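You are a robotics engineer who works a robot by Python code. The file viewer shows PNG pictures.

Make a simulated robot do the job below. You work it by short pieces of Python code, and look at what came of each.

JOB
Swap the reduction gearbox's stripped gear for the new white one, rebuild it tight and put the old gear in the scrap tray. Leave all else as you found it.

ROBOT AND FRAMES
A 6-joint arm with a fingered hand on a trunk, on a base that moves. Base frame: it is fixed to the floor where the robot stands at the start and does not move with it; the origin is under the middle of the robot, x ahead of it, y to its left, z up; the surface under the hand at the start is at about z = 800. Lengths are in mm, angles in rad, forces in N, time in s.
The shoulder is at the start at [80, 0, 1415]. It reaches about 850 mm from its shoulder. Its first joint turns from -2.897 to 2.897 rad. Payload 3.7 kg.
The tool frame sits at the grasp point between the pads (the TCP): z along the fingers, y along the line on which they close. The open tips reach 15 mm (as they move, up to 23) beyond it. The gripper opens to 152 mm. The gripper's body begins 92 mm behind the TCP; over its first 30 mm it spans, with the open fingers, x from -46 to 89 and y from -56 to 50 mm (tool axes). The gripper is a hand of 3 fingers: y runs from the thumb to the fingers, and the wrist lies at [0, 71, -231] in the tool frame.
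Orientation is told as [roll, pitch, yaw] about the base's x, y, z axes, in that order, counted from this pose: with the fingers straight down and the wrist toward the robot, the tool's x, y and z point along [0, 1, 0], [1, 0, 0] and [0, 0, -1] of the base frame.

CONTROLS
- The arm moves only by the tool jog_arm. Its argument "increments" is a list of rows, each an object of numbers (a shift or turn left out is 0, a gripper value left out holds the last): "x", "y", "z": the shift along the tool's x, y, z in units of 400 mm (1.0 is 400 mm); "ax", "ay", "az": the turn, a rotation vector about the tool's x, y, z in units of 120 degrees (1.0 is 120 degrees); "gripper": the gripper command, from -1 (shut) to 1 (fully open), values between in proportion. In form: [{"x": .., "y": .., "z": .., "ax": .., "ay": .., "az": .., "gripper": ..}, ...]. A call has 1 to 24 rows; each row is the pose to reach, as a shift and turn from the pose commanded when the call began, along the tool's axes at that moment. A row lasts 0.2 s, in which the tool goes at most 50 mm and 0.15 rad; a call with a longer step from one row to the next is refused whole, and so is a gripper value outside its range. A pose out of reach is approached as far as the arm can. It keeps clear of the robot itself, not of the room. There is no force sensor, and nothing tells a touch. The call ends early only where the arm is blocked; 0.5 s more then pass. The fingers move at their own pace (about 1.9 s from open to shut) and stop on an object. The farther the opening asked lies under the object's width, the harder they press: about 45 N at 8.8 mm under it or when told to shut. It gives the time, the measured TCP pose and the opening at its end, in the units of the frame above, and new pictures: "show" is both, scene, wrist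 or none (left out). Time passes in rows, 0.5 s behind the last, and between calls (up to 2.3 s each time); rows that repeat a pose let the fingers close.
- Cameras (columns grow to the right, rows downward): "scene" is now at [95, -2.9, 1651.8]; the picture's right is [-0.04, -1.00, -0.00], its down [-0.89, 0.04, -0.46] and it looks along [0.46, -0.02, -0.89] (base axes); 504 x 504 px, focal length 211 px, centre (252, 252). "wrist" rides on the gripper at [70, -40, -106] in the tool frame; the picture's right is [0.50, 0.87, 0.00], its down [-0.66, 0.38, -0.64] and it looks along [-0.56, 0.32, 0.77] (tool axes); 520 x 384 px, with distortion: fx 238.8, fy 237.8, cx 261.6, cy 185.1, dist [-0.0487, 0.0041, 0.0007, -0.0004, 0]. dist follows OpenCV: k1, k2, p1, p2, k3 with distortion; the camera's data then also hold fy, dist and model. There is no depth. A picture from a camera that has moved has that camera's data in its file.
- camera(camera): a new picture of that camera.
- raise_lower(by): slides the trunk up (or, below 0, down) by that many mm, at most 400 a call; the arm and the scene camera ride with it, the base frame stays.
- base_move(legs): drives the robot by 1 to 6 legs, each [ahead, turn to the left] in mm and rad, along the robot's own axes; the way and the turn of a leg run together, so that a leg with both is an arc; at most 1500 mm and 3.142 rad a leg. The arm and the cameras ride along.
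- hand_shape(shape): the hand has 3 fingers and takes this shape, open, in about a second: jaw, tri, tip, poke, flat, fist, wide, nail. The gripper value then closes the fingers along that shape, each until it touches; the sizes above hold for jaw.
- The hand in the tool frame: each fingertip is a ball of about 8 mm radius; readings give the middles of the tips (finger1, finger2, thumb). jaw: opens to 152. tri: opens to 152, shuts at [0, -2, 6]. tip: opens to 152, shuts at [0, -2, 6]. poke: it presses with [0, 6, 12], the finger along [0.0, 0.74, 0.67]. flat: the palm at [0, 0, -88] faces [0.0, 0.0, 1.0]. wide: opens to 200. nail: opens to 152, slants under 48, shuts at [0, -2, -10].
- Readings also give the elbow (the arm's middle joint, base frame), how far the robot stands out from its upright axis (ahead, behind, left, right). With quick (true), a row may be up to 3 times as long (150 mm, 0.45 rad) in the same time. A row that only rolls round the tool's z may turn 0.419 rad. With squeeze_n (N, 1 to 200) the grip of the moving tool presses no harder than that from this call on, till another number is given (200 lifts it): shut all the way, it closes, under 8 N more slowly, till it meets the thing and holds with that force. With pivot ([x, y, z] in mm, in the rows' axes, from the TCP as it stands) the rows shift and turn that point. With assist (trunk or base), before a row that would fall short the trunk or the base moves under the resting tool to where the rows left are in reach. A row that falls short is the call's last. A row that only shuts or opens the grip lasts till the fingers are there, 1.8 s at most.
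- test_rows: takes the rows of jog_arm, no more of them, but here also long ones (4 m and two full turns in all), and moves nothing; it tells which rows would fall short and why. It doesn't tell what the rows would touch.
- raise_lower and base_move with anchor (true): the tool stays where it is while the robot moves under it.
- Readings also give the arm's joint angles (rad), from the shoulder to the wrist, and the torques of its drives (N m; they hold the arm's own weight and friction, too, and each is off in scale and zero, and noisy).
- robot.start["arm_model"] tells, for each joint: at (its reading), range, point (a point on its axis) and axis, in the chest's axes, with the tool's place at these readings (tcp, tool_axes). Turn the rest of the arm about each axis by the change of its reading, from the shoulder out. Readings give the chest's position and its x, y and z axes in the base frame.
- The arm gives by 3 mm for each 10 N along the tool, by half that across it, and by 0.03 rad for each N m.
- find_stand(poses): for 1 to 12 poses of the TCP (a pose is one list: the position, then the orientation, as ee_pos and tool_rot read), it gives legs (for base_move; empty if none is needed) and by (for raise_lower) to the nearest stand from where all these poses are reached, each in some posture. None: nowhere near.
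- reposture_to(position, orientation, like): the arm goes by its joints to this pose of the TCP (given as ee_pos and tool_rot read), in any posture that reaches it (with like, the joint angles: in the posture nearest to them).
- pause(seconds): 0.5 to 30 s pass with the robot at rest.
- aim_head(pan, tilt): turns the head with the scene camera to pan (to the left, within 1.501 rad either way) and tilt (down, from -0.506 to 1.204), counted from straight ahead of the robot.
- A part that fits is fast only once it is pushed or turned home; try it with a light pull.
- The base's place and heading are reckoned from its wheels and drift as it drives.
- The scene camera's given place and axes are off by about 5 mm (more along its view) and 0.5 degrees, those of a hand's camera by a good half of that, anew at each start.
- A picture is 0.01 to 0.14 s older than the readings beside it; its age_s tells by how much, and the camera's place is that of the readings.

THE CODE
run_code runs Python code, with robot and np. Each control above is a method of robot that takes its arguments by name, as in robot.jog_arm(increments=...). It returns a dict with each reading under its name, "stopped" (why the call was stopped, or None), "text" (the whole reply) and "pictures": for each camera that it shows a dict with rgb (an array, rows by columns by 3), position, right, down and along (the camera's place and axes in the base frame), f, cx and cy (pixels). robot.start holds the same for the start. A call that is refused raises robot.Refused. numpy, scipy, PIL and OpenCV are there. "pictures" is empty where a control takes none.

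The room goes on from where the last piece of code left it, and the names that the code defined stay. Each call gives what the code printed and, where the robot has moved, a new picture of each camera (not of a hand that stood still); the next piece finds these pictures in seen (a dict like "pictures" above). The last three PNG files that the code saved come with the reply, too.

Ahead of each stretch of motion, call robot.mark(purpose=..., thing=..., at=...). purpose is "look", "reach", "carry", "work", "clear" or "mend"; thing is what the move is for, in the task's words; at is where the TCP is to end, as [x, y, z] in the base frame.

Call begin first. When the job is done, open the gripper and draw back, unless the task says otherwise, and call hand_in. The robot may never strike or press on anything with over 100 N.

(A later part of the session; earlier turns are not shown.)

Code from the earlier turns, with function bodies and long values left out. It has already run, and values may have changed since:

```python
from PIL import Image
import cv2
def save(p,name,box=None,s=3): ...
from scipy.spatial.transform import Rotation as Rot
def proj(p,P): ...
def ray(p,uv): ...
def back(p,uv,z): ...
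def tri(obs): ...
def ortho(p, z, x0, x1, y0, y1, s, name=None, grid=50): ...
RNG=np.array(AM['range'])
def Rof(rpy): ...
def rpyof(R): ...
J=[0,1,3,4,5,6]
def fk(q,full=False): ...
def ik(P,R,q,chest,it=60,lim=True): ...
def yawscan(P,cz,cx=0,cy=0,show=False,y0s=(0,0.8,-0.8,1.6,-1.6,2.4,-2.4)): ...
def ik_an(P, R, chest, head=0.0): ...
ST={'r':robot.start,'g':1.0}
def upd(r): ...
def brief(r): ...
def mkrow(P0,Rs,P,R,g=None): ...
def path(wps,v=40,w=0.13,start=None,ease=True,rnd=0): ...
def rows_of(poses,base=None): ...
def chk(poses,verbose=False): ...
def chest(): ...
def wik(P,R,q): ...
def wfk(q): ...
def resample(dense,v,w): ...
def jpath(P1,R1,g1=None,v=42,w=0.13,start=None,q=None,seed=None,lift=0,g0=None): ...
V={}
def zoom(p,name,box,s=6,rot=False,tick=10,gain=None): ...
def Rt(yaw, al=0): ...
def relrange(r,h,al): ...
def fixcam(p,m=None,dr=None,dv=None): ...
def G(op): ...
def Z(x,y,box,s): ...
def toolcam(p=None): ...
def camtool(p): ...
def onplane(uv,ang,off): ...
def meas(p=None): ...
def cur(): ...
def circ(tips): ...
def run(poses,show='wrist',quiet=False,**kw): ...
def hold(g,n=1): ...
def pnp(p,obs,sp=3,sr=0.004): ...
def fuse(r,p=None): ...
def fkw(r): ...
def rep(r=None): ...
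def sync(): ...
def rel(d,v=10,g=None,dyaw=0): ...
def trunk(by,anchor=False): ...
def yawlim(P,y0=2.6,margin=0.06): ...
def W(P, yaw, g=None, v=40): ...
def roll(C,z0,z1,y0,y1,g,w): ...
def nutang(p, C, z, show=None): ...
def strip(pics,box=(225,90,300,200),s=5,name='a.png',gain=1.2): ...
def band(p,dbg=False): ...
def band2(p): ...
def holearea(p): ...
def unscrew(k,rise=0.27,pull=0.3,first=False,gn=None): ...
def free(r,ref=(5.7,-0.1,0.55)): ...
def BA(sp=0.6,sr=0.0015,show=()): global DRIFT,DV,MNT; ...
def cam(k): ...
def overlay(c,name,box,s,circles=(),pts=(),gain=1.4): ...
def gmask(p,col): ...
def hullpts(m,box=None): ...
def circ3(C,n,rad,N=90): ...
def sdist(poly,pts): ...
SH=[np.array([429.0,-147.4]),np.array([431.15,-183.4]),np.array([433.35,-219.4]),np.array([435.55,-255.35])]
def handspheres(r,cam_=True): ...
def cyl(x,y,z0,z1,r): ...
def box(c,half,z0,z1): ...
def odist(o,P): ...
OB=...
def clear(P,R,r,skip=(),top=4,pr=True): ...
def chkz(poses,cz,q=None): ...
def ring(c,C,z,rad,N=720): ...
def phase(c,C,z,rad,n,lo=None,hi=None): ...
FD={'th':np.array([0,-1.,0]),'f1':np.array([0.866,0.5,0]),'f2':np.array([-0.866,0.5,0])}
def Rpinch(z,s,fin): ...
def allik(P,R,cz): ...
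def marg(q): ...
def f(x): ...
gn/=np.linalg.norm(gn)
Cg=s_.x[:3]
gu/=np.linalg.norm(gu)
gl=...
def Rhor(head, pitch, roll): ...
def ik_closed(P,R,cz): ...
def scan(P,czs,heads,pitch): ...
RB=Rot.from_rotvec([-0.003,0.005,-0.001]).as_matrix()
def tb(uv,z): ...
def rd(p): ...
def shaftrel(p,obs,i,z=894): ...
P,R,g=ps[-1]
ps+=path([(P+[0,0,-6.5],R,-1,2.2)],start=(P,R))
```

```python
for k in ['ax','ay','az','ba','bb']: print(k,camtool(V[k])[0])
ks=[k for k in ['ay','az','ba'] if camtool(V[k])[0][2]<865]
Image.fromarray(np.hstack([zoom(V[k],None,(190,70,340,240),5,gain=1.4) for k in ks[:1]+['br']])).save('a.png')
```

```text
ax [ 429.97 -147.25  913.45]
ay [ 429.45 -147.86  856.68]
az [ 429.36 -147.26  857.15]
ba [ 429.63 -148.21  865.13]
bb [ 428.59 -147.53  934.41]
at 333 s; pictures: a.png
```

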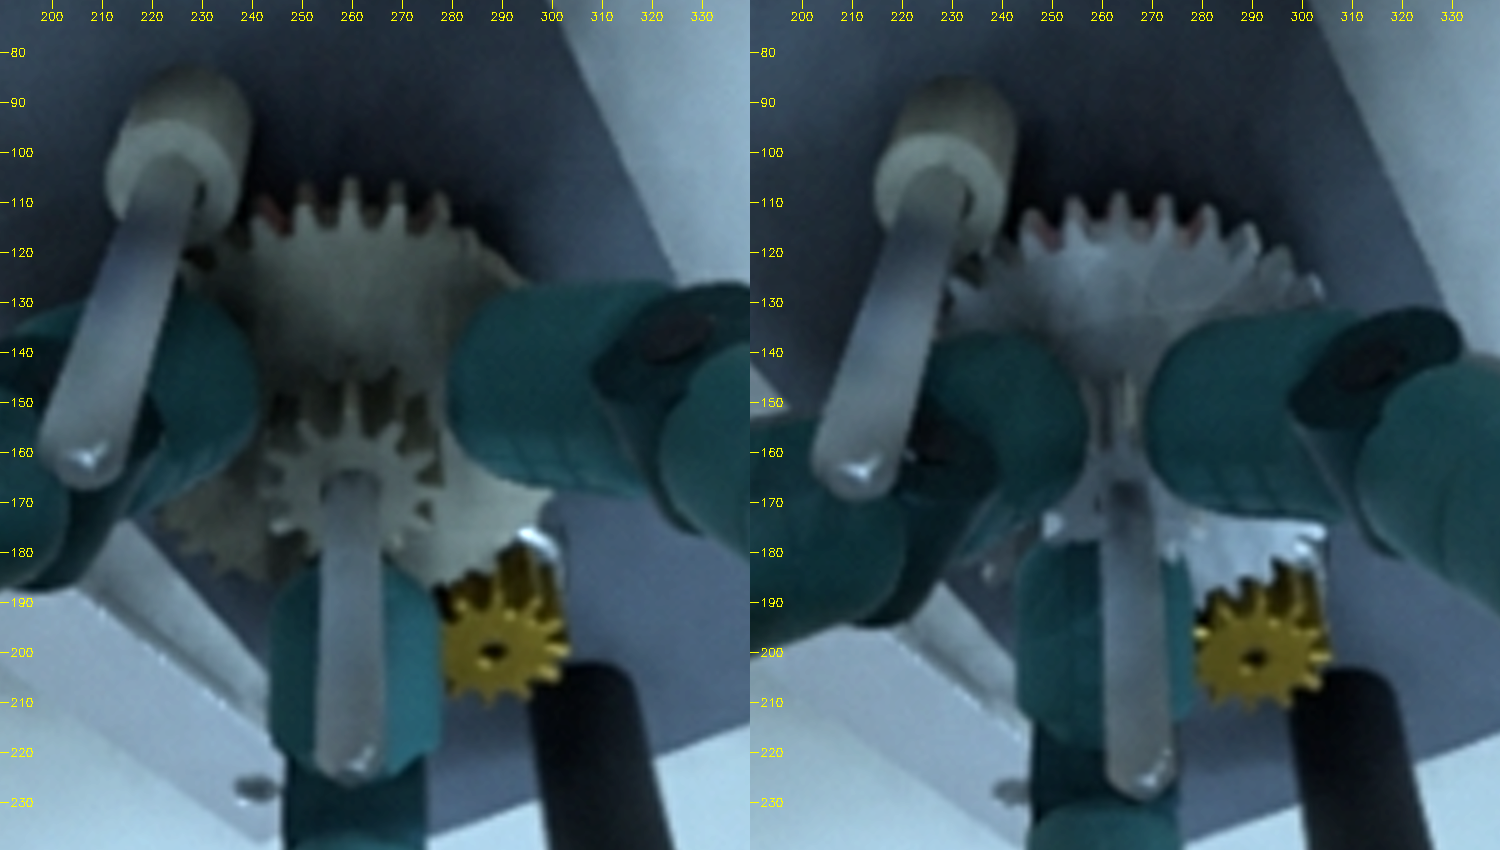

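```python
robot.mark(purpose='clear',thing='new white gear',at=[430,-148,925])
P,R=cur()
ps=[(P+[0,0,1.5],R,G(27))]+[(P+[0,0,1.5],R,G(27))]
ps+=path([(P+[-0.5,1,20],R,G(27),10),(P+[-0.5,1,70],R,G(27),25)],start=(P+[0,0,1.5],R))
ps=[(a,b,G(27)) for a,b,c in ps]
run(ps,squeeze_n=15)
V['bs']=ST['pic']
zoom(V['bs'],'a.png',(170,20,330,200),6,gain=1.3)
print(OB,FD)
```

```text
t 334.8 TCP [ 430.25 -146.64  926.53] err [-1.08 -0.79  2.33] rot err [-4.86  0.43 -4.58] fk err [-2.13 -1.52  4.76] [-6.39  2.02 -5.43] stop None
   gap 27.7 tips [[19.0, 10.8, 5.7], [-18.8, 10.5, 6.4], [0.5, -22.1, 6.4]] centre [ 0.19 -0.27] r 21.8 world [ 430.27 -146.98  920.37] tq [0.3, 7.5, 1.06, 4.74, -0.5, 0.11, 0.02] chest 1412.8
{'table': ('b', array([ 590., -190.]), (335, 590), 760, 800.5), 'base': ('b', array([ 431.95, -193.75]), (40, 137), 800, 825.5), 'postR': ('c', 439.1, -311, 825, 887, 8), 'studR': ('c', 439.1, -311, 887, 899.5, 3), 'postL': ('c', 424.8, -76.6, 825, 887, 8), 'studL': ('c', 424.8, -76.6, 887, 899.5, 3), 'motor': ('c', 426.8, -111.5, 825, 842, 10.5), 'knob': ('c', 562.4, 51.8, 888, 904, 14), 'knobshaft': ('c', 562.4, 51.8, 830, 890, 3), 'rail': ('b', array([556.9, 141.8]), (15, 120), 800, 831), 'sample': ('b', array([ 715., -177.]), (52, 160), 800, 965), 'nutR': ('c', 538, -322.6, 800, 814, 13.5), 'nutL': ('c', 372.3, 21.8, 800, 814, 13.5), 'gwheel': ('o', array([ 436.7 , -276.67,  842.61]), array([-0.56,  0.23,  0.8 ]), 3.2, 26.5), 'gpin': ('o', array([ 442.27, -278.94,  834.63]), array([-0.56,  0.23,  0.8 ]), 6.5, 8.5), 'sleeve': ('o', array([ 411.8, -244.5,  831.3]), array([ 0.99, -0.14,  0.  ]), 19.3, 5.8), 'sh1': ('c', np.float64(429.0), np.float64(-147.4), 825, 894, 3), 'sl1': ('c', np.float64(429.0), np.float64(-147.4), 825, 832.5, 5.8), 'sh2': ('c', np.float64(431.15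), np.float64(-183.4), 825, 894, 3), 'sl2': ('c', np.float64(431.15), np.float64(-183.4), 825, 843.5, 5.8), 'sh3': ('c', np.float64(433.35), np.float64(-219.4), 825, 894, 3), 'sl3': ('c', np.float64(433.35), np.float64(-219.4), 825, 854.5, 5.8), 'blue': ('c', 367.5, -455, 800, 820, 28.3), 'red': ('c', np.float64(445.0), np.float64(-462.0), 800, 820, 28.3)} {'th': array([ 0., -1.,  0.]), 'f1': array([0.87, 0.5 , 0.  ]), 'f2': array([-0.87,  0.5 ,  0.  ])}
at 335 s; pictures: scene, wrist, a.png
```

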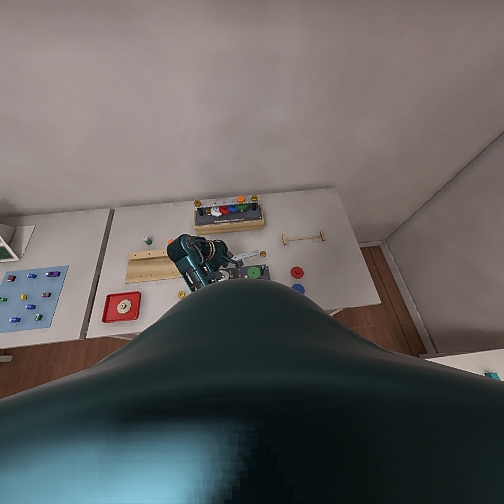

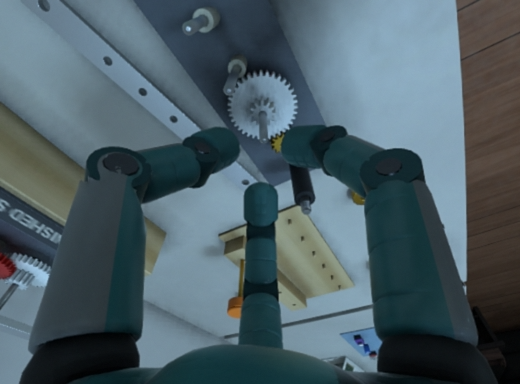

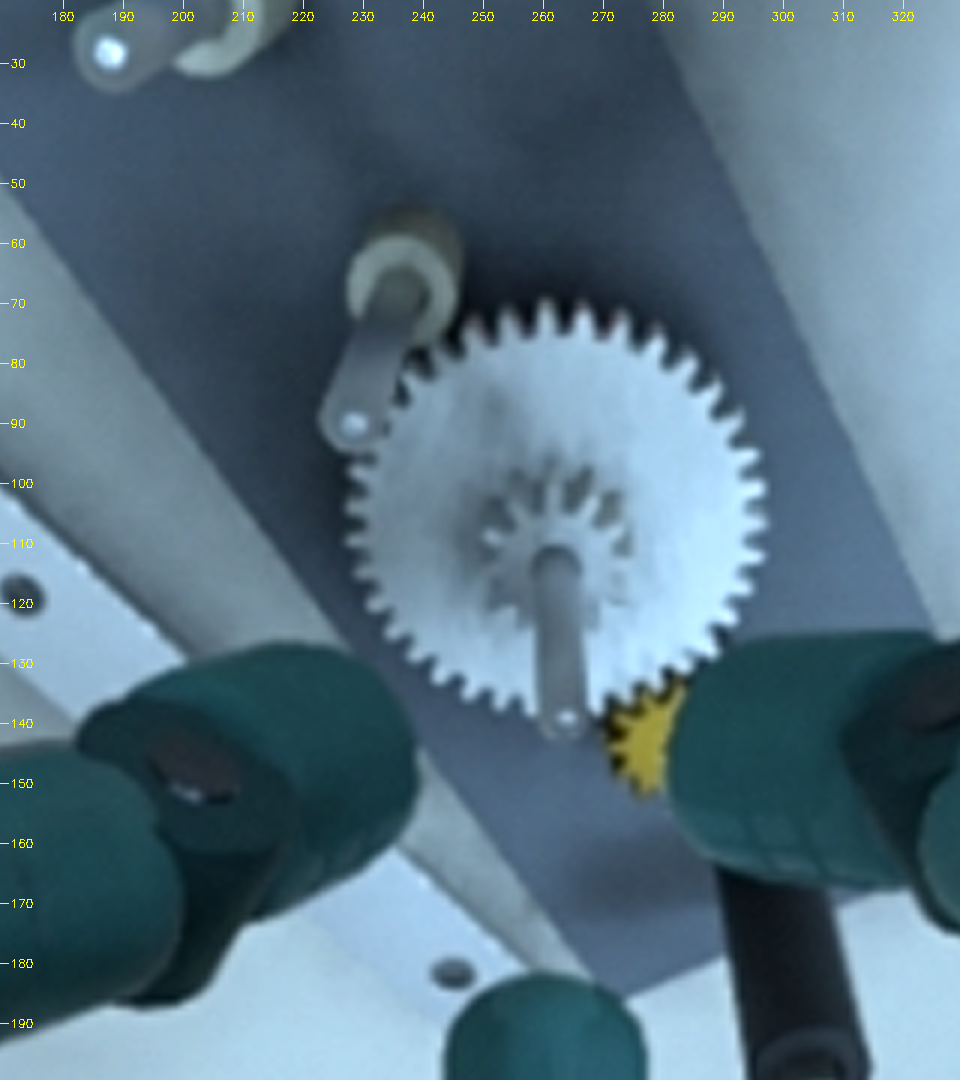

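```python
print(RNG,J)
OB['white']=('c',*SH[0],832,840,28.3);OB['whitep']=('c',*SH[0],840,854,10.5)
print(Cg,gn,gu,gl)
def gpose(bp,bt,m,rad,off=4.5):
    bp,bt,m=np.radians([bp,bt,m]);dp=np.cos(bp)*gu+np.sin(bp)*gl;d0=np.cos(bt)*gu+np.sin(bt)*gl
    d=np.cos(m)*d0+np.sin(m)*gn;R=Rpinch(-d,gn,'f1');s=R@FD['f1'];s/=np.linalg.norm(s)
    return Cg-3.2*gn+rad*dp+6*d-off*s,R,d,s
for args in [(15,15,15,13),(15,15,15,15),(20,20,12,15),(20,20,18,15),(25,25,15,15),(10,15,15,16),(20,25,10,16)]:
    P,R,d,s=gpose(*args);print(args,P,d,[(cz,[marg(q) for q in ik_closed(P,R,cz)]) for cz in (1380,1412,1440)])
    for r in (21,13): clear(P,R,r,top=5)
```

```text
[[-2.86  2.86]
 [-1.15  2.16]
 [ 0.    0.  ]
 [ 0.03  2.57]
 [-2.86  2.86]
 [-2.01  0.96]
 [-3.    3.  ]] [0, 1, 3, 4, 5, 6]
[ 435.02 -275.98  845.01] [-0.56  0.23  0.8 ] [ 0.74 -0.3   0.6 ] [ 0.38  0.93 -0.  ]
(15, 15, 15, 13) [ 454.57 -278.37  851.83] [0.64 0.01 0.77] [(1380, [0.17]), (1412, []), (1440, [])]
[(2.0, 'gwheel', 'f20.0.0'), (2.9, 'base', 'f20.0.0'), (3.0, 'postR', 'th0.0.0'), (6.8, 'gpin', 'th0.0.0'), (24.1, 'sleeve', 'f20.0.0')]
[(-4.7, 'gwheel', 'f10.0.0'), (1.4, 'gpin', 'th0.0.0'), (6.4, 'base', 'f20.0.0'), (7.1, 'postR', 'th0.0.1'), (23.4, 'sleeve', 'f20.0.0')]
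(15, 15, 15, 15) [ 456.19 -278.48  852.99] [0.64 0.01 0.77] [(1380, [0.17]), (1412, []), (1440, [])]
[(2.0, 'gwheel', 'f20.0.0'), (4.0, 'base', 'f20.0.0'), (4.3, 'postR', 'th0.0.0'), (8.2, 'gpin', 'th0.0.0'), (25.4, 'sleeve', 'f10.0.0')]
[(-4.7, 'gwheel', 'f10.0.0'), (2.8, 'gpin', 'f10.0.0'), (7.6, 'base', 'f20.0.0'), (8.2, 'postR', 'th0.0.1'), (24.9, 'sleeve', 'f10.0.0')]
(20, 20, 12, 15) [ 456.53 -276.7   852.27] [0.69 0.08 0.72] [(1380, []), (1412, []), (1440, [])]
[(2.2, 'base', 'f20.0.0'), (2.2, 'gwheel', 'f20.0.0'), (6.0, 'postR', 'th0.0.0'), (7.7, 'gpin', 'th0.0.0'), (23.6, 'sleeve', 'f20.0.0')]
[(-4.6, 'gwheel', 'f10.0.0'), (2.6, 'gpin', 'th0.0.0'), (6.3, 'base', 'f20.0.0'), (9.8, 'postR', 'th0.0.0'), (23.2, 'sleeve', 'f20.0.0')]
(20, 20, 18, 15) [ 456.37 -276.52  853.02] [0.61 0.1  0.78] [(1380, [0.17]), (1412, [0.33]), (1440, [])]
[(1.8, 'gwheel', 'f20.0.0'), (3.4, 'base', 'f20.0.0'), (6.9, 'postR', 'th0.0.0'), (8.8, 'gpin', 'th0.0.0'), (24.1, 'sleeve', 'f10.0.0')]
[(-4.8, 'gwheel', 'f10.0.0'), (2.5, 'gpin', 'f10.0.0'), (7.2, 'base', 'f20.0.0'), (10.3, 'postR', 'th0.0.0'), (23.8, 'sleeve', 'f10.0.0')]
(25, 25, 15, 15) [ 456.58 -274.75  852.21] [0.66 0.17 0.73] [(1380, [0.23]), (1412, []), (1440, [])]
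[(1.6, 'base', 'f20.0.0'), (2.0, 'gwheel', 'f20.0.0'), (8.2, 'gpin', 'th0.0.0'), (8.6, 'postR', 'th0.0.0'), (22.5, 'sleeve', 'f20.0.0')]
[(-4.7, 'gwheel', 'f10.0.0'), (2.8, 'gpin', 'f10.0.0'), (5.8, 'base', 'f20.0.0'), (11.9, 'postR', 'th0.0.0'), (22.2, 'sleeve', 'f20.0.0')]
(10, 15, 15, 16) [ 456.72 -279.88  853.76] [0.64 0.01 0.77] [(1380, [0.17]), (1412, []), (1440, [])]
[(2.0, 'gwheel', 'f20.0.0'), (4.0, 'postR', 'th0.0.0'), (4.8, 'base', 'f20.0.0'), (8.0, 'gpin', 'f20.0.0'), (25.3, 'studR', 'f10.0.8')]
[(-4.7, 'gwheel', 'f10.0.0'), (3.2, 'gpin', 'f10.0.0'), (7.5, 'postR', 'th0.0.0'), (8.4, 'base', 'f20.0.0'), (24.6, 'studR', 'f11.0.0')]
(20, 25, 10, 16) [ 457.43 -276.15  852.45] [0.72 0.16 0.68] [(1380, []), (1412, []), (1440, [])]
[(1.5, 'base', 'f20.0.0'), (2.3, 'gwheel', 'f20.0.0'), (7.0, 'gpin', 'f20.0.0'), (7.6, 'postR', 'th0.0.0'), (22.7, 'sleeve', 'f20.0.0')]
[(-4.5, 'gwheel', 'f10.0.0'), (2.4, 'gpin', 'f20.0.0'), (6.0, 'base', 'f20.0.0'), (10.8, 'postR', 'th0.0.0'), (22.9, 'sleeve', 'f20.0.0')]
at 335 s; pictures: none, as the robot has not moved
```

```python
OB['rest']=('b',np.array([617,-516.]),(32,95),800,813)
OB['bridge']=('o',np.array([520,-165,803.]),np.array([0.222,-0.975,0]),131,12)
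Pg,Rg,dg,sg=gpose(18,17,17,15)
print(Pg,rpyof(Rg),[(cz,[marg(q) for q in ik_closed(Pg,Rg,cz)]) for cz in (1350,1380,1400,1412)])
clear(Pg,Rg,21,top=5)
ct=Rg.T@(Cg-Pg);nt=Rg.T@gn;print(ct,nt)
def rimlow(R,ct,nt,rad=25.1):
    n=R@nt;dn=np.array([0,0,-1.])+n*n[2];dn/=np.linalg.norm(dn);return R@ct+rad*dn,np.degrees(np.arccos(-n[2]))
res=[]
for cz in (1380,1400):
  for x in range(380,600,20):
    for y in list(range(-420,-340,20))+list(range(-40,40,20)):
      for h in np.arange(-1.2,1.21,0.3):
        for t in (55,60):
            tt=np.radians(t);z=np.array([np.cos(h)*np.sin(tt),np.sin(h)*np.sin(tt),-np.cos(tt)]);R=Rpinch(z,np.array([0,0,-1.]),'f1')
            lo,sl=rimlow(R,ct,nt);c=np.array([x,y,800.5])+25*np.array([np.cos(h),np.sin(h),0]);P=c-lo
            s=ik_closed(P,R,cz)
            if not s:continue
            cl=clear(P,R,17,skip=('gwheel','gpin','table'),pr=False)[0]
            pts=np.array([[x,y,804.]]);dd=min(odist(o,pts)[0] for n,o in OB.items() if n not in('table','gwheel','gpin'))
            if cl[0]>8 and dd>42:res.append((max(marg(q) for q in s),cz,x,y,round(h,1),t,round(sl),cl,round(dd),clear(P,R,17,pr=False)[0]))
res.sort(reverse=True)
for r_ in res[:25]:print(r_)
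print(len(res))
```

```text
[ 456.29 -277.42  853.07] [ 0.66 -0.15  1.84] [(1350, [0.06]), (1380, [0.17]), (1400, [0.26]), (1412, [0.33])]
[(1.8, 'gwheel', 'th0.0.0'), (3.9, 'base', 'f20.0.0'), (5.6, 'postR', 'th0.0.0'), (8.4, 'gpin', 'th0.0.0'), (24.5, 'sleeve', 'f10.0.0')]
[10.48  5.75 19.41] [ 0.83  0.48 -0.29]
(1.06, 1380, 560, -380, np.float64(0.0), 55, 52, (9.8, 'studR', 'wrist'), 47, (9.8, 'studR', 'wrist'))
(1.04, 1400, 520, -420, np.float64(-0.3), 55, 52, (20.8, 'red', 'f11.0.8'), 58, (11.6, 'table', 'f11.0.8'))
(1.03, 1380, 540, -400, np.float64(0.0), 55, 52, (25.9, 'red', 'f12.0.1'), 46, (11.6, 'table', 'f11.0.8'))
(1.02, 1380, 520, -420, np.float64(-0.3), 55, 52, (20.8, 'red', 'f11.0.8'), 58, (11.6, 'table', 'f11.0.8'))
(1.01, 1400, 440, 20, np.float64(0.6), 55, 52, (14.7, 'nutL', 'f11.0.8'), 54, (11.6, 'table', 'f11.0.8'))
(1.01, 1380, 540, -380, np.float64(0.0), 55, 52, (10.4, 'postR', 'palm'), 44, (10.4, 'postR', 'palm'))
(1.01, 1380, 520, -420, np.float64(-0.3), 60, 47, (16.0, 'blue', 'cam'), 58, (3.8, 'table', 'f12.0.0'))
(1.01, 1380, 440, 20, np.float64(0.6), 55, 52, (14.7, 'nutL', 'f11.0.8'), 54, (11.6, 'table', 'f11.0.8'))
(1.0, 1380, 580, -380, np.float64(0.6), 60, 47, (25.6, 'rest', 'f10.0.8'), 43, (3.8, 'table', 'f12.0.0'))
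(0.99, 1400, 580, -360, np.float64(0.6), 55, 52, (32.0, 'nutR', 'f10.0.4'), 43, (11.6, 'table', 'f11.0.8'))
(0.99, 1400, 520, -420, np.float64(-0.3), 60, 47, (16.0, 'blue', 'cam'), 58, (3.8, 'table', 'f12.0.0'))
(0.99, 1380, 580, -360, np.float64(0.6), 60, 47, (31.4, 'nutR', 'f10.0.4'), 43, (3.8, 'table', 'f12.0.0'))
(0.98, 1400, 580, -380, np.float64(0.6), 55, 52, (26.7, 'rest', 'f10.0.8'), 43, (11.6, 'table', 'f11.0.8'))
(0.98, 1380, 560, -380, np.float64(0.6), 60, 47, (14.6, 'red', 'f12.0.6'), 47, (3.8, 'table', 'f12.0.0'))
(0.98, 1380, 440, 20, np.float64(0.6), 60, 47, (11.0, 'base', 'cam'), 54, (3.8, 'table', 'f12.0.0'))
(0.97, 1400, 500, -400, np.float64(-0.3), 60, 47, (9.3, 'postR', 'palm'), 55, (3.8, 'table', 'f12.0.0'))
(0.97, 1400, 500, -400, np.float64(-0.3), 55, 52, (8.5, 'postR', 'palm'), 55, (8.5, 'postR', 'palm'))
(0.97, 1400, 440, 20, np.float64(0.6), 60, 47, (11.0, 'base', 'cam'), 54, (3.8, 'table', 'f12.0.0'))
(0.97, 1380, 520, -400, np.float64(0.0), 55, 52, (21.1, 'red', 'f12.0.0'), 64, (11.6, 'table', 'f11.0.8'))
(0.96, 1400, 560, -380, np.float64(0.6), 55, 52, (24.4, 'red', 'f12.0.5'), 47, (11.6, 'table', 'f11.0.8'))
(0.96, 1400, 560, -380, np.float64(0.0), 55, 52, (9.8, 'studR', 'wrist'), 47, (9.8, 'studR', 'wrist'))
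(0.96, 1400, 500, -380, np.float64(0.3), 55, 52, (20.3, 'postR', 'f22.0.1'), 55, (11.6, 'table', 'f11.0.8'))
(0.96, 1400, 480, -400, np.float64(0.3), 55, 52, (8.1, 'red', 'f11.0.8'), 43, (8.1, 'red', 'f11.0.8'))
(0.96, 1380, 580, -380, np.float64(0.3), 55, 52, (32.7, 'rest', 'f10.0.4'), 43, (11.6, 'table', 'f11.0.8'))
(0.95, 1400, 480, -380, np.float64(0.3), 55, 52, (12.2, 'postR', 'f22.0.0'), 52, (11.6, 'table', 'f11.0.8'))
185
at 335 s; pictures: none, as the robot has not moved
```

```python
BIAS=np.array([-1.4,-1.6,2.6]);print(RB,Rot.from_matrix(RB).as_rotvec())
RB=Rot.from_rotvec([-0.0058,0.002,-0.0042]).as_matrix()
def WR(P,R,g=None,v=40): return (np.array(P,float)-BIAS,RB.T@R,g,v)
def pclear(ps,r,skip=()):
    out=[clear(P+BIAS,RB@R,r,skip=skip,pr=False)[0] for P,R,g in ps];i=int(np.argmin([o[0] for o in out]));return i,out[i]
h=0.1;tt=np.radians(55);zs=np.array([np.cos(h)*np.sin(tt),np.sin(h)*np.sin(tt),-np.cos(tt)]);Rs_=Rpinch(zs,np.array([0,0,-1.]),'f1')
lo,sl=rimlow(Rs_,ct,nt);Ps_=np.array([525,-398,800.5])+25*np.array([np.cos(h),np.sin(h),0])-lo;print(Ps_,sl)
P0,R0_=cur()
Rm=R0_@Rot.from_rotvec(0.55*Rot.from_matrix(R0_.T@RB.T@Rg).as_rotvec()).as_matrix()
app=path([(np.array([478,-215,925.]),Rm,G(27),35),WR(Pg+42*dg,Rg,G(27),35)])
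ins=path([WR(Pg,Rg,G(27),10)],start=app[-1][:2])
lift=path([WR(Pg+[6,4,22],Rg,-1,10),WR(Pg+[30,-10,75],Rg,-1,25)],start=ins[-1][:2])
turn=path([WR(Ps_+[0,0,45],Rs_,-1,30),WR(Ps_,Rs_,-1,15)],start=lift[-1][:2])
for cz in (1412.8,1400,1385):
    q=None
    for nm,ps in [('app',app),('ins',ins),('lift',lift),('turn',turn)]:
        b,m,q=chkz(ps,cz,q);print(cz,nm,len(ps),b,m,q)
print(pclear(app,22),pclear(ins,21),pclear(lift,15,('gwheel','gpin')),pclear(turn,15,('gwheel','gpin')))
print(chk(app+ins+lift+turn))
print(robot.test_rows(increments=rows_of(app+ins+lift,cur()))['text'])
```

```text
[[ 1.    0.    0.01]
 [-0.    1.    0.  ]
 [-0.   -0.    1.  ]] [-0.    0.01 -0.  ]
[ 525.47 -397.69  841.2 ] 51.99999999999999
1412.8 app 7 [] 0.08 [-0.12  0.82  0.    0.37 -0.66 -1.66 -1.91]
1412.8 ins 5 [] 0.35 [-0.12  0.72  0.    0.44 -0.66 -1.64 -1.89]
1412.8 lift 6 [] 0.14 [-0.09  0.71  0.    0.77 -0.71 -1.87 -2.12]
1412.8 turn 16 [13, 14, 15] 0.0 [ 0.48 -0.1   0.    1.3  -2.86 -0.2   0.75]
1400 app 7 [] 0.04 [-0.12  0.75  0.    0.57 -0.67 -1.76 -2.  ]
1400 ins 5 [] 0.25 [-0.12  0.66  0.    0.62 -0.67 -1.73 -1.97]
1400 lift 6 [] 0.09 [-0.09  0.69  0.    0.85 -0.72 -1.92 -2.16]
1400 turn 16 [13] 0.0 [ 0.47 -0.12  0.    1.37  0.13  0.14 -2.46]
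1385 app 7 [] 0.0 [-0.12  0.71  0.    0.71 -0.69 -1.84 -2.06]
1385 ins 5 [] 0.18 [-0.12  0.62  0.    0.75 -0.68 -1.8  -2.03]
1385 lift 6 [] 0.04 [-0.09  0.68  0.    0.92 -0.74 -1.96 -2.21]
1385 turn 16 [14] 0.0 [ 0.47 -0.14  0.    1.46  0.23  0.08 -2.55]
(1, (21.7, 'sh2', 'f10.0.0')) (3, (1.4, 'gwheel', 'th0.0.0')) (0, (10.6, 'postR', 'th0.0.0')) (15, (12.4, 'table', 'f11.0.8'))
([31, 32, 33], np.float64(1.58), array([ 0.48, -0.1 ,  0.  ,  1.3 , -2.86, -0.2 ,  0.75]))
every row is in reach
fingertips at the last pose, as now bent (base frame): [[465.0, -283.0, 937.0], [493.0, -272.0, 914.0], [488.0, -309.0, 920.0]]
at 335 s; pictures: scene, wrist
```

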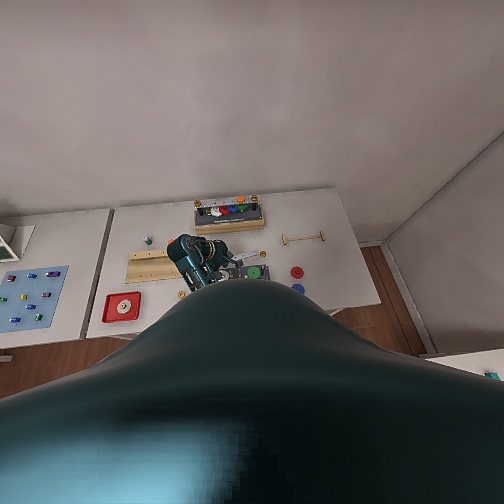

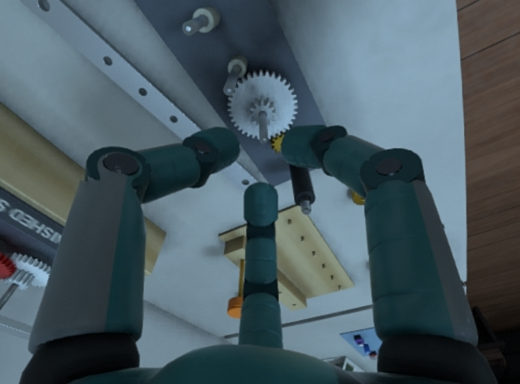

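```python
res=[]
cz=1412.8
for x in range(440,620,15):
    for y in list(range(-440,-340,15))+list(range(-40,40,20)):
      for h in np.arange(-1.5,1.51,0.15):
        for t in (55,):
            tt=np.radians(t);z=np.array([np.cos(h)*np.sin(tt),np.sin(h)*np.sin(tt),-np.cos(tt)]);R=Rpinch(z,np.array([0,0,-1.]),'f1')
            lo,sl=rimlow(R,ct,nt);c=np.array([x,y,800.5])+25*np.array([np.cos(h),np.sin(h),0]);P=c-lo
            s=[q for q in ik_closed(P,R,cz) if q[5]<-0.35 and abs(q[4])<2.4]
            if not s:continue
            cl=clear(P,R,17,skip=('gwheel','gpin','table'),pr=False)[0]
            pts=np.array([[x,y,804.]]);dd=min(odist(o,pts)[0] for n,o in OB.items() if n not in('table','gwheel','gpin'))
            if cl[0]>12 and dd>45:res.append((round(np.hypot(x-456,y+277)),marg(s[0]),x,y,round(float(h),2),cl,round(dd),np.round(s[0],2).tolist()))
res.sort()
for r_ in res[:30]:print(r_)
print(len(res))
```

```text
(103, 0.91, 455, -380, 0.3, (16.6, 'postR', 'f21.0.9'), 50, [0.78, -0.24, 0.0, 1.44, 1.89, -0.51, 1.92])
(104, 0.89, 440, -380, 0.3, (14.4, 'blue', 'f12.0.1'), 49, [0.85, -0.27, 0.0, 1.46, 1.85, -0.56, 1.94])
(104, 0.95, 470, -380, 0.6, (12.3, 'red', 'f12.0.0'), 51, [0.89, -0.05, 0.0, 1.26, 1.64, -0.88, 2.05])
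(104, 0.98, 470, -380, 0.45, (16.5, 'blue', 'f12.0.4'), 51, [0.83, -0.14, 0.0, 1.35, 1.74, -0.68, 2.02])
(107, 0.88, 485, -380, 0.3, (13.4, 'postR', 'f22.0.0'), 52, [0.68, -0.18, 0.0, 1.38, 1.98, -0.41, 1.86])
(107, 0.99, 485, -380, 0.45, (15.3, 'red', 'f12.0.0'), 52, [0.78, -0.11, 0.0, 1.32, 1.76, -0.64, 2.01])
(112, 0.83, 500, -380, 0.3, (20.3, 'postR', 'f22.0.1'), 55, [0.64, -0.14, 0.0, 1.35, 2.03, -0.38, 1.83])
(122, 0.92, 485, -395, -0.15, (19.5, 'postR', 'f22.0.4'), 50, [0.27, -0.23, 0.0, 1.43, -1.9, -0.5, -0.31])
(122, 0.95, 485, -395, -0.3, (14.7, 'postR', 'palm'), 50, [0.11, -0.2, 0.0, 1.41, -1.69, -0.78, -0.42])
(126, 0.96, 500, -395, -0.15, (18.5, 'postR', 'palm'), 58, [0.25, -0.19, 0.0, 1.4, -1.87, -0.51, -0.33])
(132, 1.0, 515, -395, -0.15, (12.2, 'postR', 'palm'), 62, [0.23, -0.15, 0.0, 1.36, -1.85, -0.53, -0.35])
(140, 0.93, 500, -410, -0.15, (19.2, 'red', 'f11.0.8'), 47, [0.32, -0.18, 0.0, 1.39, -1.93, -0.45, -0.29])
(140, 1.0, 500, -410, -0.3, (16.9, 'postR', 'palm'), 47, [0.17, -0.15, 0.0, 1.36, -1.72, -0.72, -0.42])
(145, 0.96, 515, -410, -0.15, (20.4, 'red', 'f11.0.9'), 59, [0.3, -0.14, 0.0, 1.35, -1.91, -0.47, -0.31])
(145, 1.04, 515, -410, -0.3, (13.5, 'postR', 'palm'), 59, [0.16, -0.11, 0.0, 1.32, -1.71, -0.73, -0.42])
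(146, 0.53, 560, -380, 0.9, (30.1, 'red', 'f12.0.5'), 47, [0.74, 0.43, 0.0, 0.57, 1.71, -1.03, 1.81])
(146, 0.81, 560, -380, 0.75, (25.6, 'red', 'f12.0.5'), 47, [0.71, 0.27, 0.0, 0.84, 1.74, -0.86, 1.92])
(146, 0.92, 560, -380, 0.45, (26.6, 'red', 'f12.0.5'), 47, [0.6, 0.07, 0.0, 1.12, 1.94, -0.48, 1.88])
(146, 0.97, 560, -380, 0.6, (24.4, 'red', 'f12.0.5'), 47, [0.67, 0.16, 0.0, 1.01, 1.8, -0.68, 1.94])
(152, 0.98, 530, -410, -0.15, (23.3, 'red', 'f12.0.0'), 51, [0.28, -0.1, 0.0, 1.31, -1.89, -0.48, -0.32])
(153, 0.47, 590, -350, 0.9, (25.6, 'rest', 'f11.0.9'), 45, [0.63, 0.46, 0.0, 0.51, 1.81, -0.95, 1.75])
(153, 0.72, 590, -350, 0.45, (24.4, 'nutR', 'f11.0.1'), 45, [0.46, 0.11, 0.0, 1.07, 2.14, -0.37, 1.71])
(153, 0.77, 590, -350, 0.75, (32.7, 'nutR', 'f10.0.6'), 45, [0.59, 0.29, 0.0, 0.8, 1.83, -0.76, 1.87])
(153, 0.93, 590, -350, 0.6, (28.9, 'nutR', 'f10.0.9'), 45, [0.54, 0.18, 0.0, 0.97, 1.92, -0.57, 1.86])
(159, 1.05, 515, -425, -0.3, (14.7, 'red', 'f11.0.8'), 51, [0.22, -0.1, 0.0, 1.31, -1.74, -0.67, -0.41])
(160, 0.7, 590, -365, 0.75, (25.3, 'rest', 'f11.0.8'), 54, [0.63, 0.33, 0.0, 0.74, 1.83, -0.8, 1.84])
(160, 0.77, 590, -365, 0.45, (37.4, 'nutR', 'f11.0.0'), 54, [0.5, 0.13, 0.0, 1.04, 2.09, -0.41, 1.75])
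(160, 0.89, 590, -365, 0.6, (33.0, 'rest', 'f11.0.2'), 54, [0.57, 0.21, 0.0, 0.92, 1.91, -0.61, 1.86])
(165, 1.09, 530, -425, -0.3, (19.2, 'red', 'f12.0.0'), 49, [0.21, -0.06, 0.0, 1.27, -1.74, -0.68, -0.41])
(166, 0.64, 605, -350, 0.45, (28.7, 'nutR', 'f11.0.8'), 59, [0.44, 0.15, 0.0, 1.01, 2.22, -0.36, 1.64])
42
at 335 s; pictures: none, as the robot has not moved
```

```python
h=-0.2;tt=np.radians(55);zs=np.array([np.cos(h)*np.sin(tt),np.sin(h)*np.sin(tt),-np.cos(tt)]);Rs_=Rpinch(zs,np.array([0,0,-1.]),'f1')
lo,sl=rimlow(Rs_,ct,nt);Ps_=np.array([518,-408,800.5])+25*np.array([np.cos(h),np.sin(h),0])-lo;print(Ps_,sl)
turn=path([WR(Ps_+[0,0,55],Rs_,-1,30),WR(Ps_,Rs_,-1,15)],start=lift[-1][:2])
print(chk(app+ins+lift+turn),pclear(turn,15,('gwheel','gpin')),pclear(turn,15,('gwheel','gpin','table')))
if not chk(app+ins+lift+turn)[0]:
    robot.mark(purpose='mend',thing='toppled green gear',at=[float(x) for x in Pg])
    run(app,squeeze_n=15)
    V['bt']=ST['pic']
    c=fixcam(V['bt'])
    im=zoom(c,None,(170,60,370,240),5,gain=1.4);t=np.linspace(0,2*np.pi,73)
    for off in (0,6.5):
        uv=proj(c,Cg-off*gn+28.3*(np.outer(np.cos(t),gu)+np.outer(np.sin(t),gl)))
        for a in (uv-[170,60]+0.5)*5: cv2.circle(im,(int(a[0]),int(a[1])),1,(255,255,0) if off==0 else (255,0,255),-1)
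    Image.fromarray(im).save('a.png')
```

```text
[ 518.54 -407.84  841.2 ] 51.99999999999999
([], np.float64(0.56), array([ 0.24, -0.12,  0.  ,  1.32, -1.83, -0.56, -0.34])) (16, (12.4, 'table', 'f11.0.8')) (16, (19.5, 'postR', 'palm'))
t 336.8 TCP [ 482.27 -275.6   886.57] err [-1.41 -1.87  3.17] rot err [-1.86  8.41 -4.99] fk err [-2.21 -2.25  2.82] [-3.49  6.3  -4.35] stop None
   gap 27.7 tips [[19.0, 10.8, 5.7], [-18.8, 10.5, 6.4], [0.5, -22.1, 6.4]] centre [ 0.19 -0.27] r 21.8 world [ 478.36 -276.2   881.83] tq [0.01, 13.23, 1.02, 4.26, -0.5, -0.57, -0.02] chest 1410.9
at 337 s; pictures: scene, wrist, a.png
```

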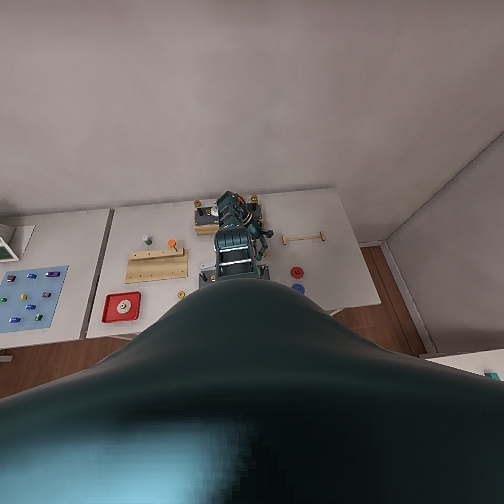

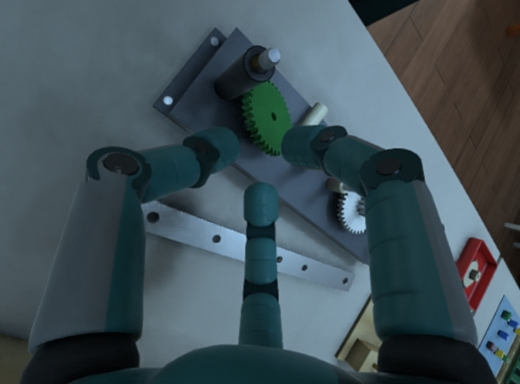

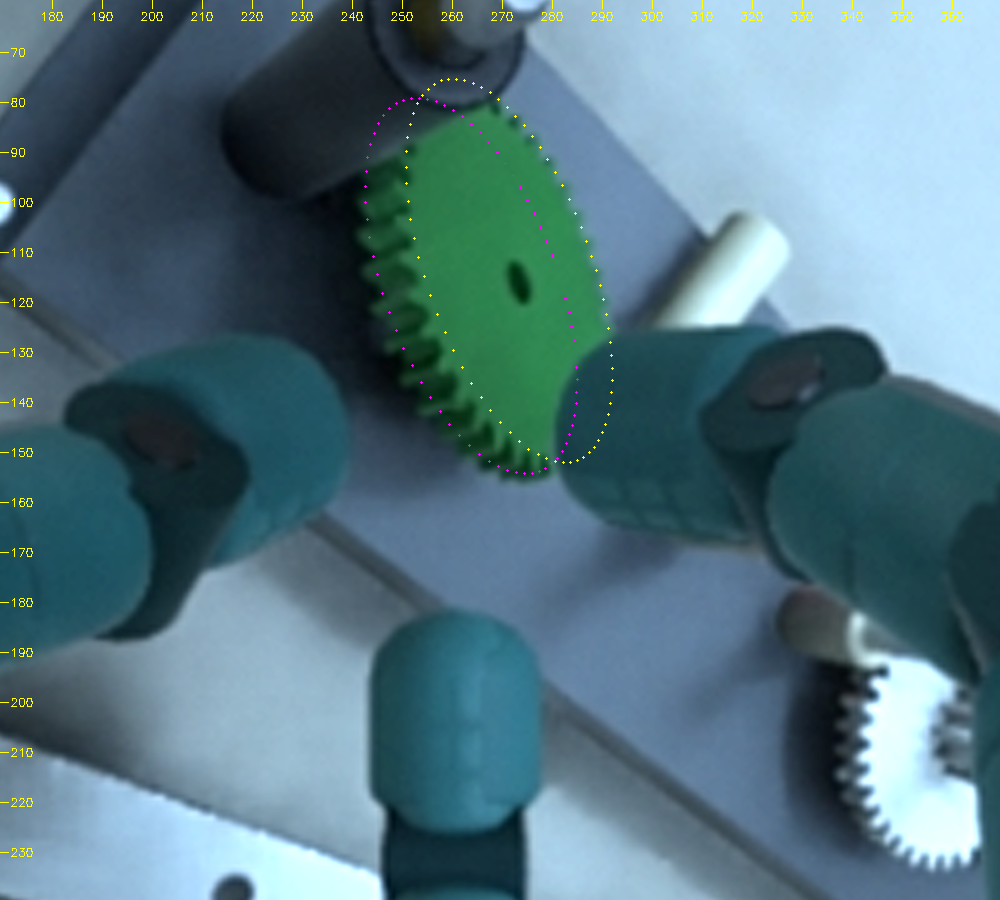

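```python
Pn,Rn=camtool(ST['pic']);Pc,Rc_=cur()
BIAS=Pn-Pc;RB=Rn@Rc_.T;print(BIAS)
d0=np.cos(np.radians(17))*gu+np.sin(np.radians(17))*gl
for mix in (0,0.5,1):
    dd=mix*d0+(1-mix)*dg;dd/=np.linalg.norm(dd)
    print(mix)
    for s in (30,22,15,8,0):
        o=clear(Pg+s*dd,Rg,21.8,pr=False);print('  ',s,o[:4])
```

```text
[-1.41 -1.87  3.17]
0
   30 [(15.5, 'gwheel', 'f10.0.0'), (22.7, 'postR', 'th0.0.0'), (27.6, 'base', 'f20.0.0'), (30.0, 'studR', 'f10.0.0')]
   22 [(9.4, 'gwheel', 'th0.0.0'), (18.0, 'postR', 'th0.0.0'), (20.8, 'base', 'f20.0.0'), (25.1, 'gpin', 'f10.0.0')]
   15 [(4.7, 'gwheel', 'th0.0.0'), (13.9, 'postR', 'th0.0.0'), (15.3, 'base', 'f20.0.0'), (19.4, 'gpin', 'f10.0.0')]
   8 [(1.9, 'gwheel', 'th0.0.0'), (9.8, 'base', 'f20.0.0'), (9.8, 'postR', 'th0.0.0'), (14.5, 'gpin', 'f10.0.0')]
   0 [(2.2, 'gwheel', 'th0.0.0'), (3.6, 'base', 'f20.0.0'), (5.4, 'postR', 'th0.0.0'), (9.0, 'gpin', 'th0.0.0')]
0.5
   30 [(12.4, 'gwheel', 'f10.0.0'), (25.3, 'postR', 'f10.0.0'), (25.5, 'base', 'f20.0.0'), (30.0, 'gpin', 'f10.0.0')]
   22 [(7.7, 'gwheel', 'f10.0.0'), (18.9, 'base', 'f20.0.0'), (19.9, 'postR', 'th0.0.0'), (23.2, 'gpin', 'f10.0.0')]
   15 [(5.9, 'gwheel', 'f10.0.0'), (13.9, 'base', 'f20.0.0'), (15.1, 'postR', 'th0.0.0'), (17.9, 'gpin', 'f10.0.0')]
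   8 [(3.0, 'gwheel', 'th0.0.0'), (9.1, 'base', 'f20.0.0'), (10.5, 'postR', 'th0.0.0'), (13.5, 'gpin', 'f10.0.0')]
   0 [(2.2, 'gwheel', 'th0.0.0'), (3.6, 'base', 'f20.0.0'), (5.4, 'postR', 'th0.0.0'), (9.0, 'gpin', 'th0.0.0')]
1
   30 [(9.3, 'gwheel', 'f10.0.0'), (23.1, 'base', 'f20.0.0'), (25.7, 'postR', 'f10.0.0'), (27.7, 'gpin', 'f10.0.0')]
   22 [(4.7, 'gwheel', 'f10.0.0'), (16.8, 'base', 'f20.0.0'), (21.2, 'gpin', 'f10.0.0'), (21.6, 'postR', 'th0.0.0')]
   15 [(3.6, 'gwheel', 'f10.0.0'), (12.2, 'base', 'f20.0.0'), (16.2, 'postR', 'th0.0.0'), (16.3, 'gpin', 'f10.0.0')]
   8 [(3.6, 'gwheel', 'f10.0.0'), (8.2, 'base', 'f20.0.0'), (11.0, 'postR', 'th0.0.0'), (12.5, 'gpin', 'f10.0.0')]
   0 [(2.2, 'gwheel', 'th0.0.0'), (3.6, 'base', 'f20.0.0'), (5.4, 'postR', 'th0.0.0'), (9.0, 'gpin', 'th0.0.0')]
at 337 s; pictures: none, as the robot has not moved
```

```python
dd=0.6*d0+0.4*dg;dd/=np.linalg.norm(dd)
Pg2=Pg+0.8*dd
run(path([WR(Pg2+20*dd,Rg,G(27),12),WR(Pg2,Rg,G(27),7)]),squeeze_n=15)
V['bu']=ST['pic']
def gshow(p,box=(190,80,340,230),s=6):
    c=fixcam(p);im=zoom(c,None,box,s,gain=1.4);t=np.linspace(0,2*np.pi,73)
    for off in (0,6.5):
        uv=proj(c,Cg-off*gn+28.3*(np.outer(np.cos(t),gu)+np.outer(np.sin(t),gl)))
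        for a in (uv-box[:2]+0.5)*s: cv2.circle(im,(int(a[0]),int(a[1])),1,(255,255,0) if off==0 else (255,0,255),-1)
    Image.fromarray(im).save('a.png')
gshow(V['bu']);print(Pg2)
```

```text
t 338.2 TCP [ 456.53 -277.26  853.04] err [-1.76 -1.71  2.6 ] rot err [-0.71  2.02 -6.14] fk err [-2.67 -2.01  2.28] [-0.97  2.73 -3.77] stop None
   gap 27.7 tips [[19.0, 10.8, 5.7], [-18.8, 10.5, 6.4], [0.5, -22.1, 6.4]] centre [ 0.19 -0.27] r 21.8 world [ 452.68 -277.87  848.25] tq [0.77, 12.94, 1.19, 4.3, -0.47, -0.59, -0.04] chest 1412.1
[ 456.89 -277.41  853.6 ]
at 338 s; pictures: scene, wrist, a.png
```

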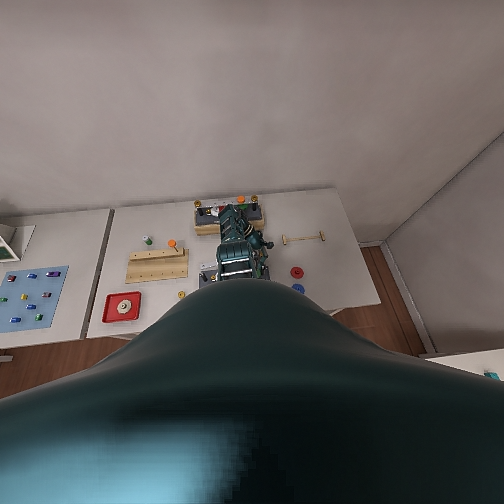

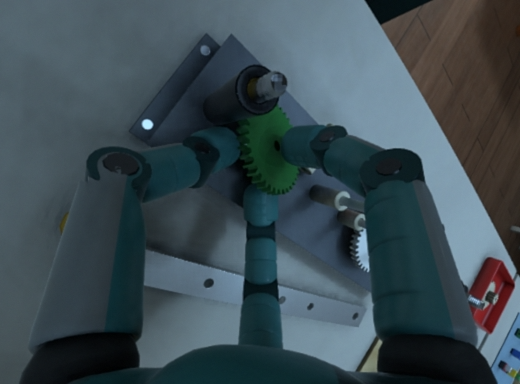

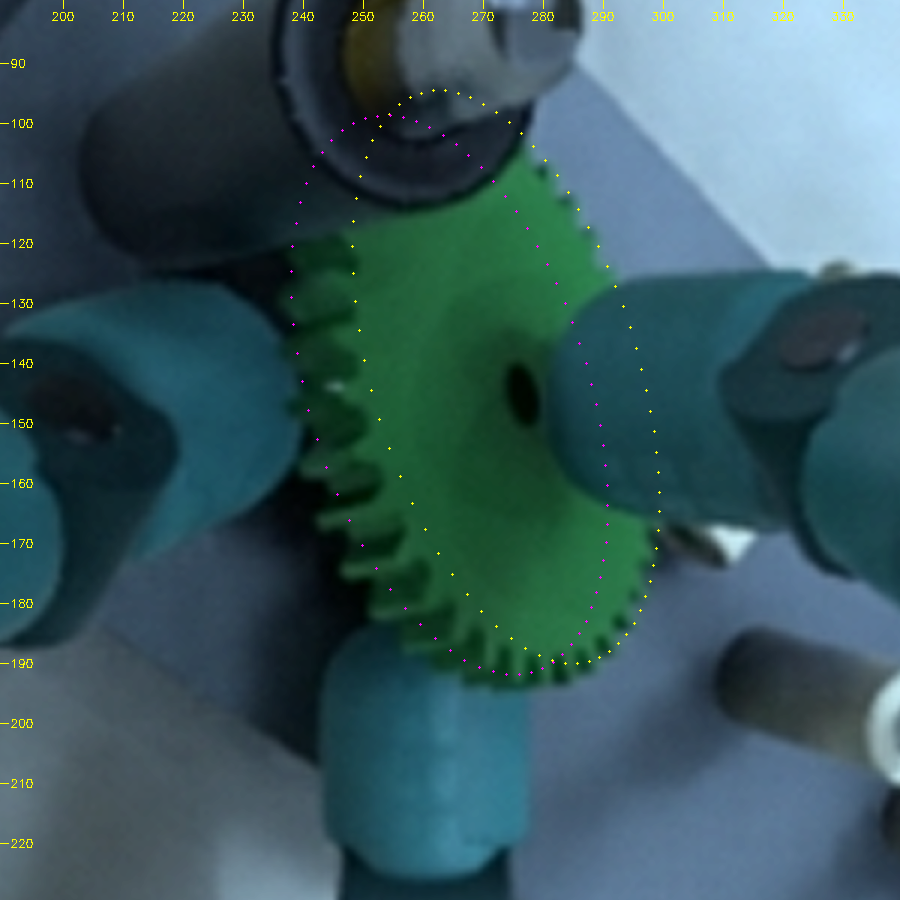

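```python
run(hold(-1,3),squeeze_n=15)
V['bv']=ST['pic'];gshow(V['bv'])
```

```text
t 339.7 TCP [ 455.81 -277.16  853.83] err [-2.49 -1.61  3.4 ] rot err [-1.14  2.9  -5.5 ] fk err [-3.19 -2.04  2.63] [-0.96  5.55 -3.53] stop None
   gap 3.1 tips [[13.3, 7.1, 5.4], [-6.0, 4.0, 5.1], [0.1, -6.7, 5.1]] centre [4.11 2.68] r 10.2 world [ 448.85 -276.07  852.59] tq [0.36, 13.24, 1.04, 3.51, -0.37, -0.3, 0.11] chest 1412.1
at 340 s; pictures: scene, wrist, a.png
```

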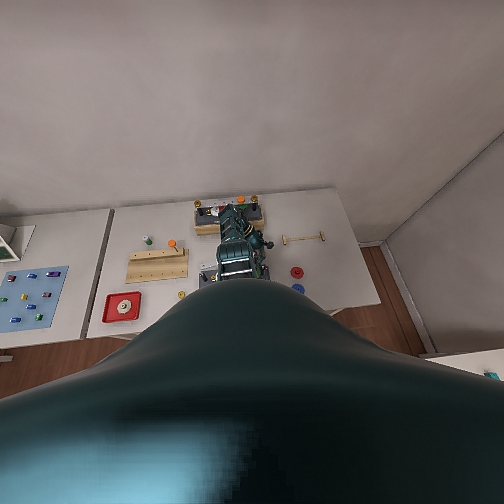

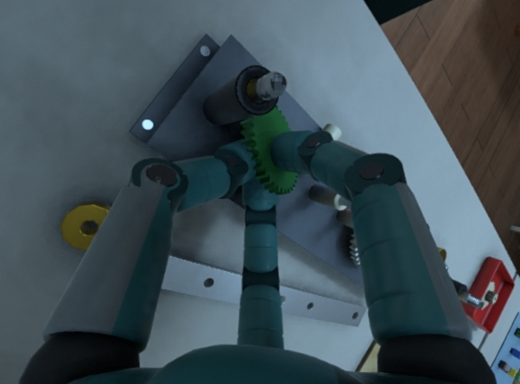

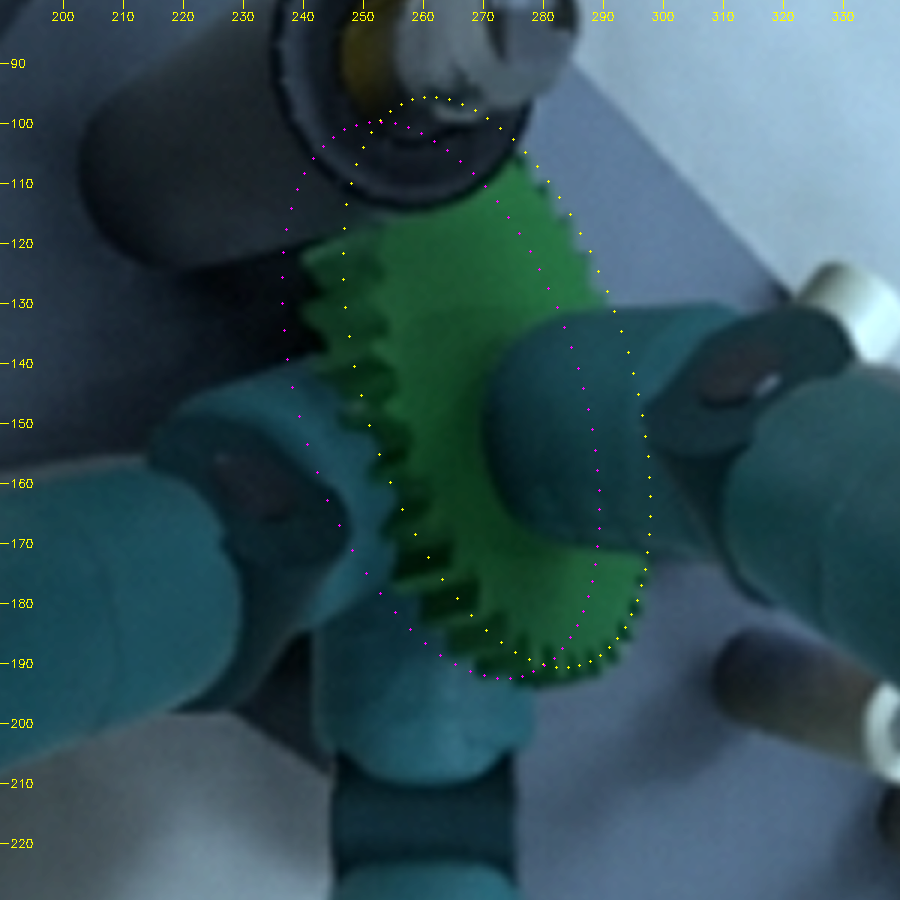

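```python
run(rel([4,3,14],v=5),squeeze_n=15)
V['bw']=ST['pic']
Image.fromarray(np.hstack([zoom(V[k],None,(210,80,330,220),6,gain=1.4) for k in ['bv','bw']])).save('a.png')
```

```text
t 340.7 TCP [ 460.22 -273.74  865.67] err [-2.07 -1.19  1.24] rot err [-0.88  1.91 -5.73] fk err [-1.67 -1.71  2.21] [-0.03  0.47 -5.25] stop None
   gap 2.9 tips [[13.3, 7.1, 5.4], [-6.0, 4.0, 5.1], [0.8, -5.9, 4.4]] centre [3.97 3.56] r 10.0 world [ 453.29 -271.75  864.65] tq [0.23, 13.15, 1.42, 4.05, -0.42, -0.47, -0.06] chest 1412.1
at 341 s; pictures: scene, wrist, a.png
```

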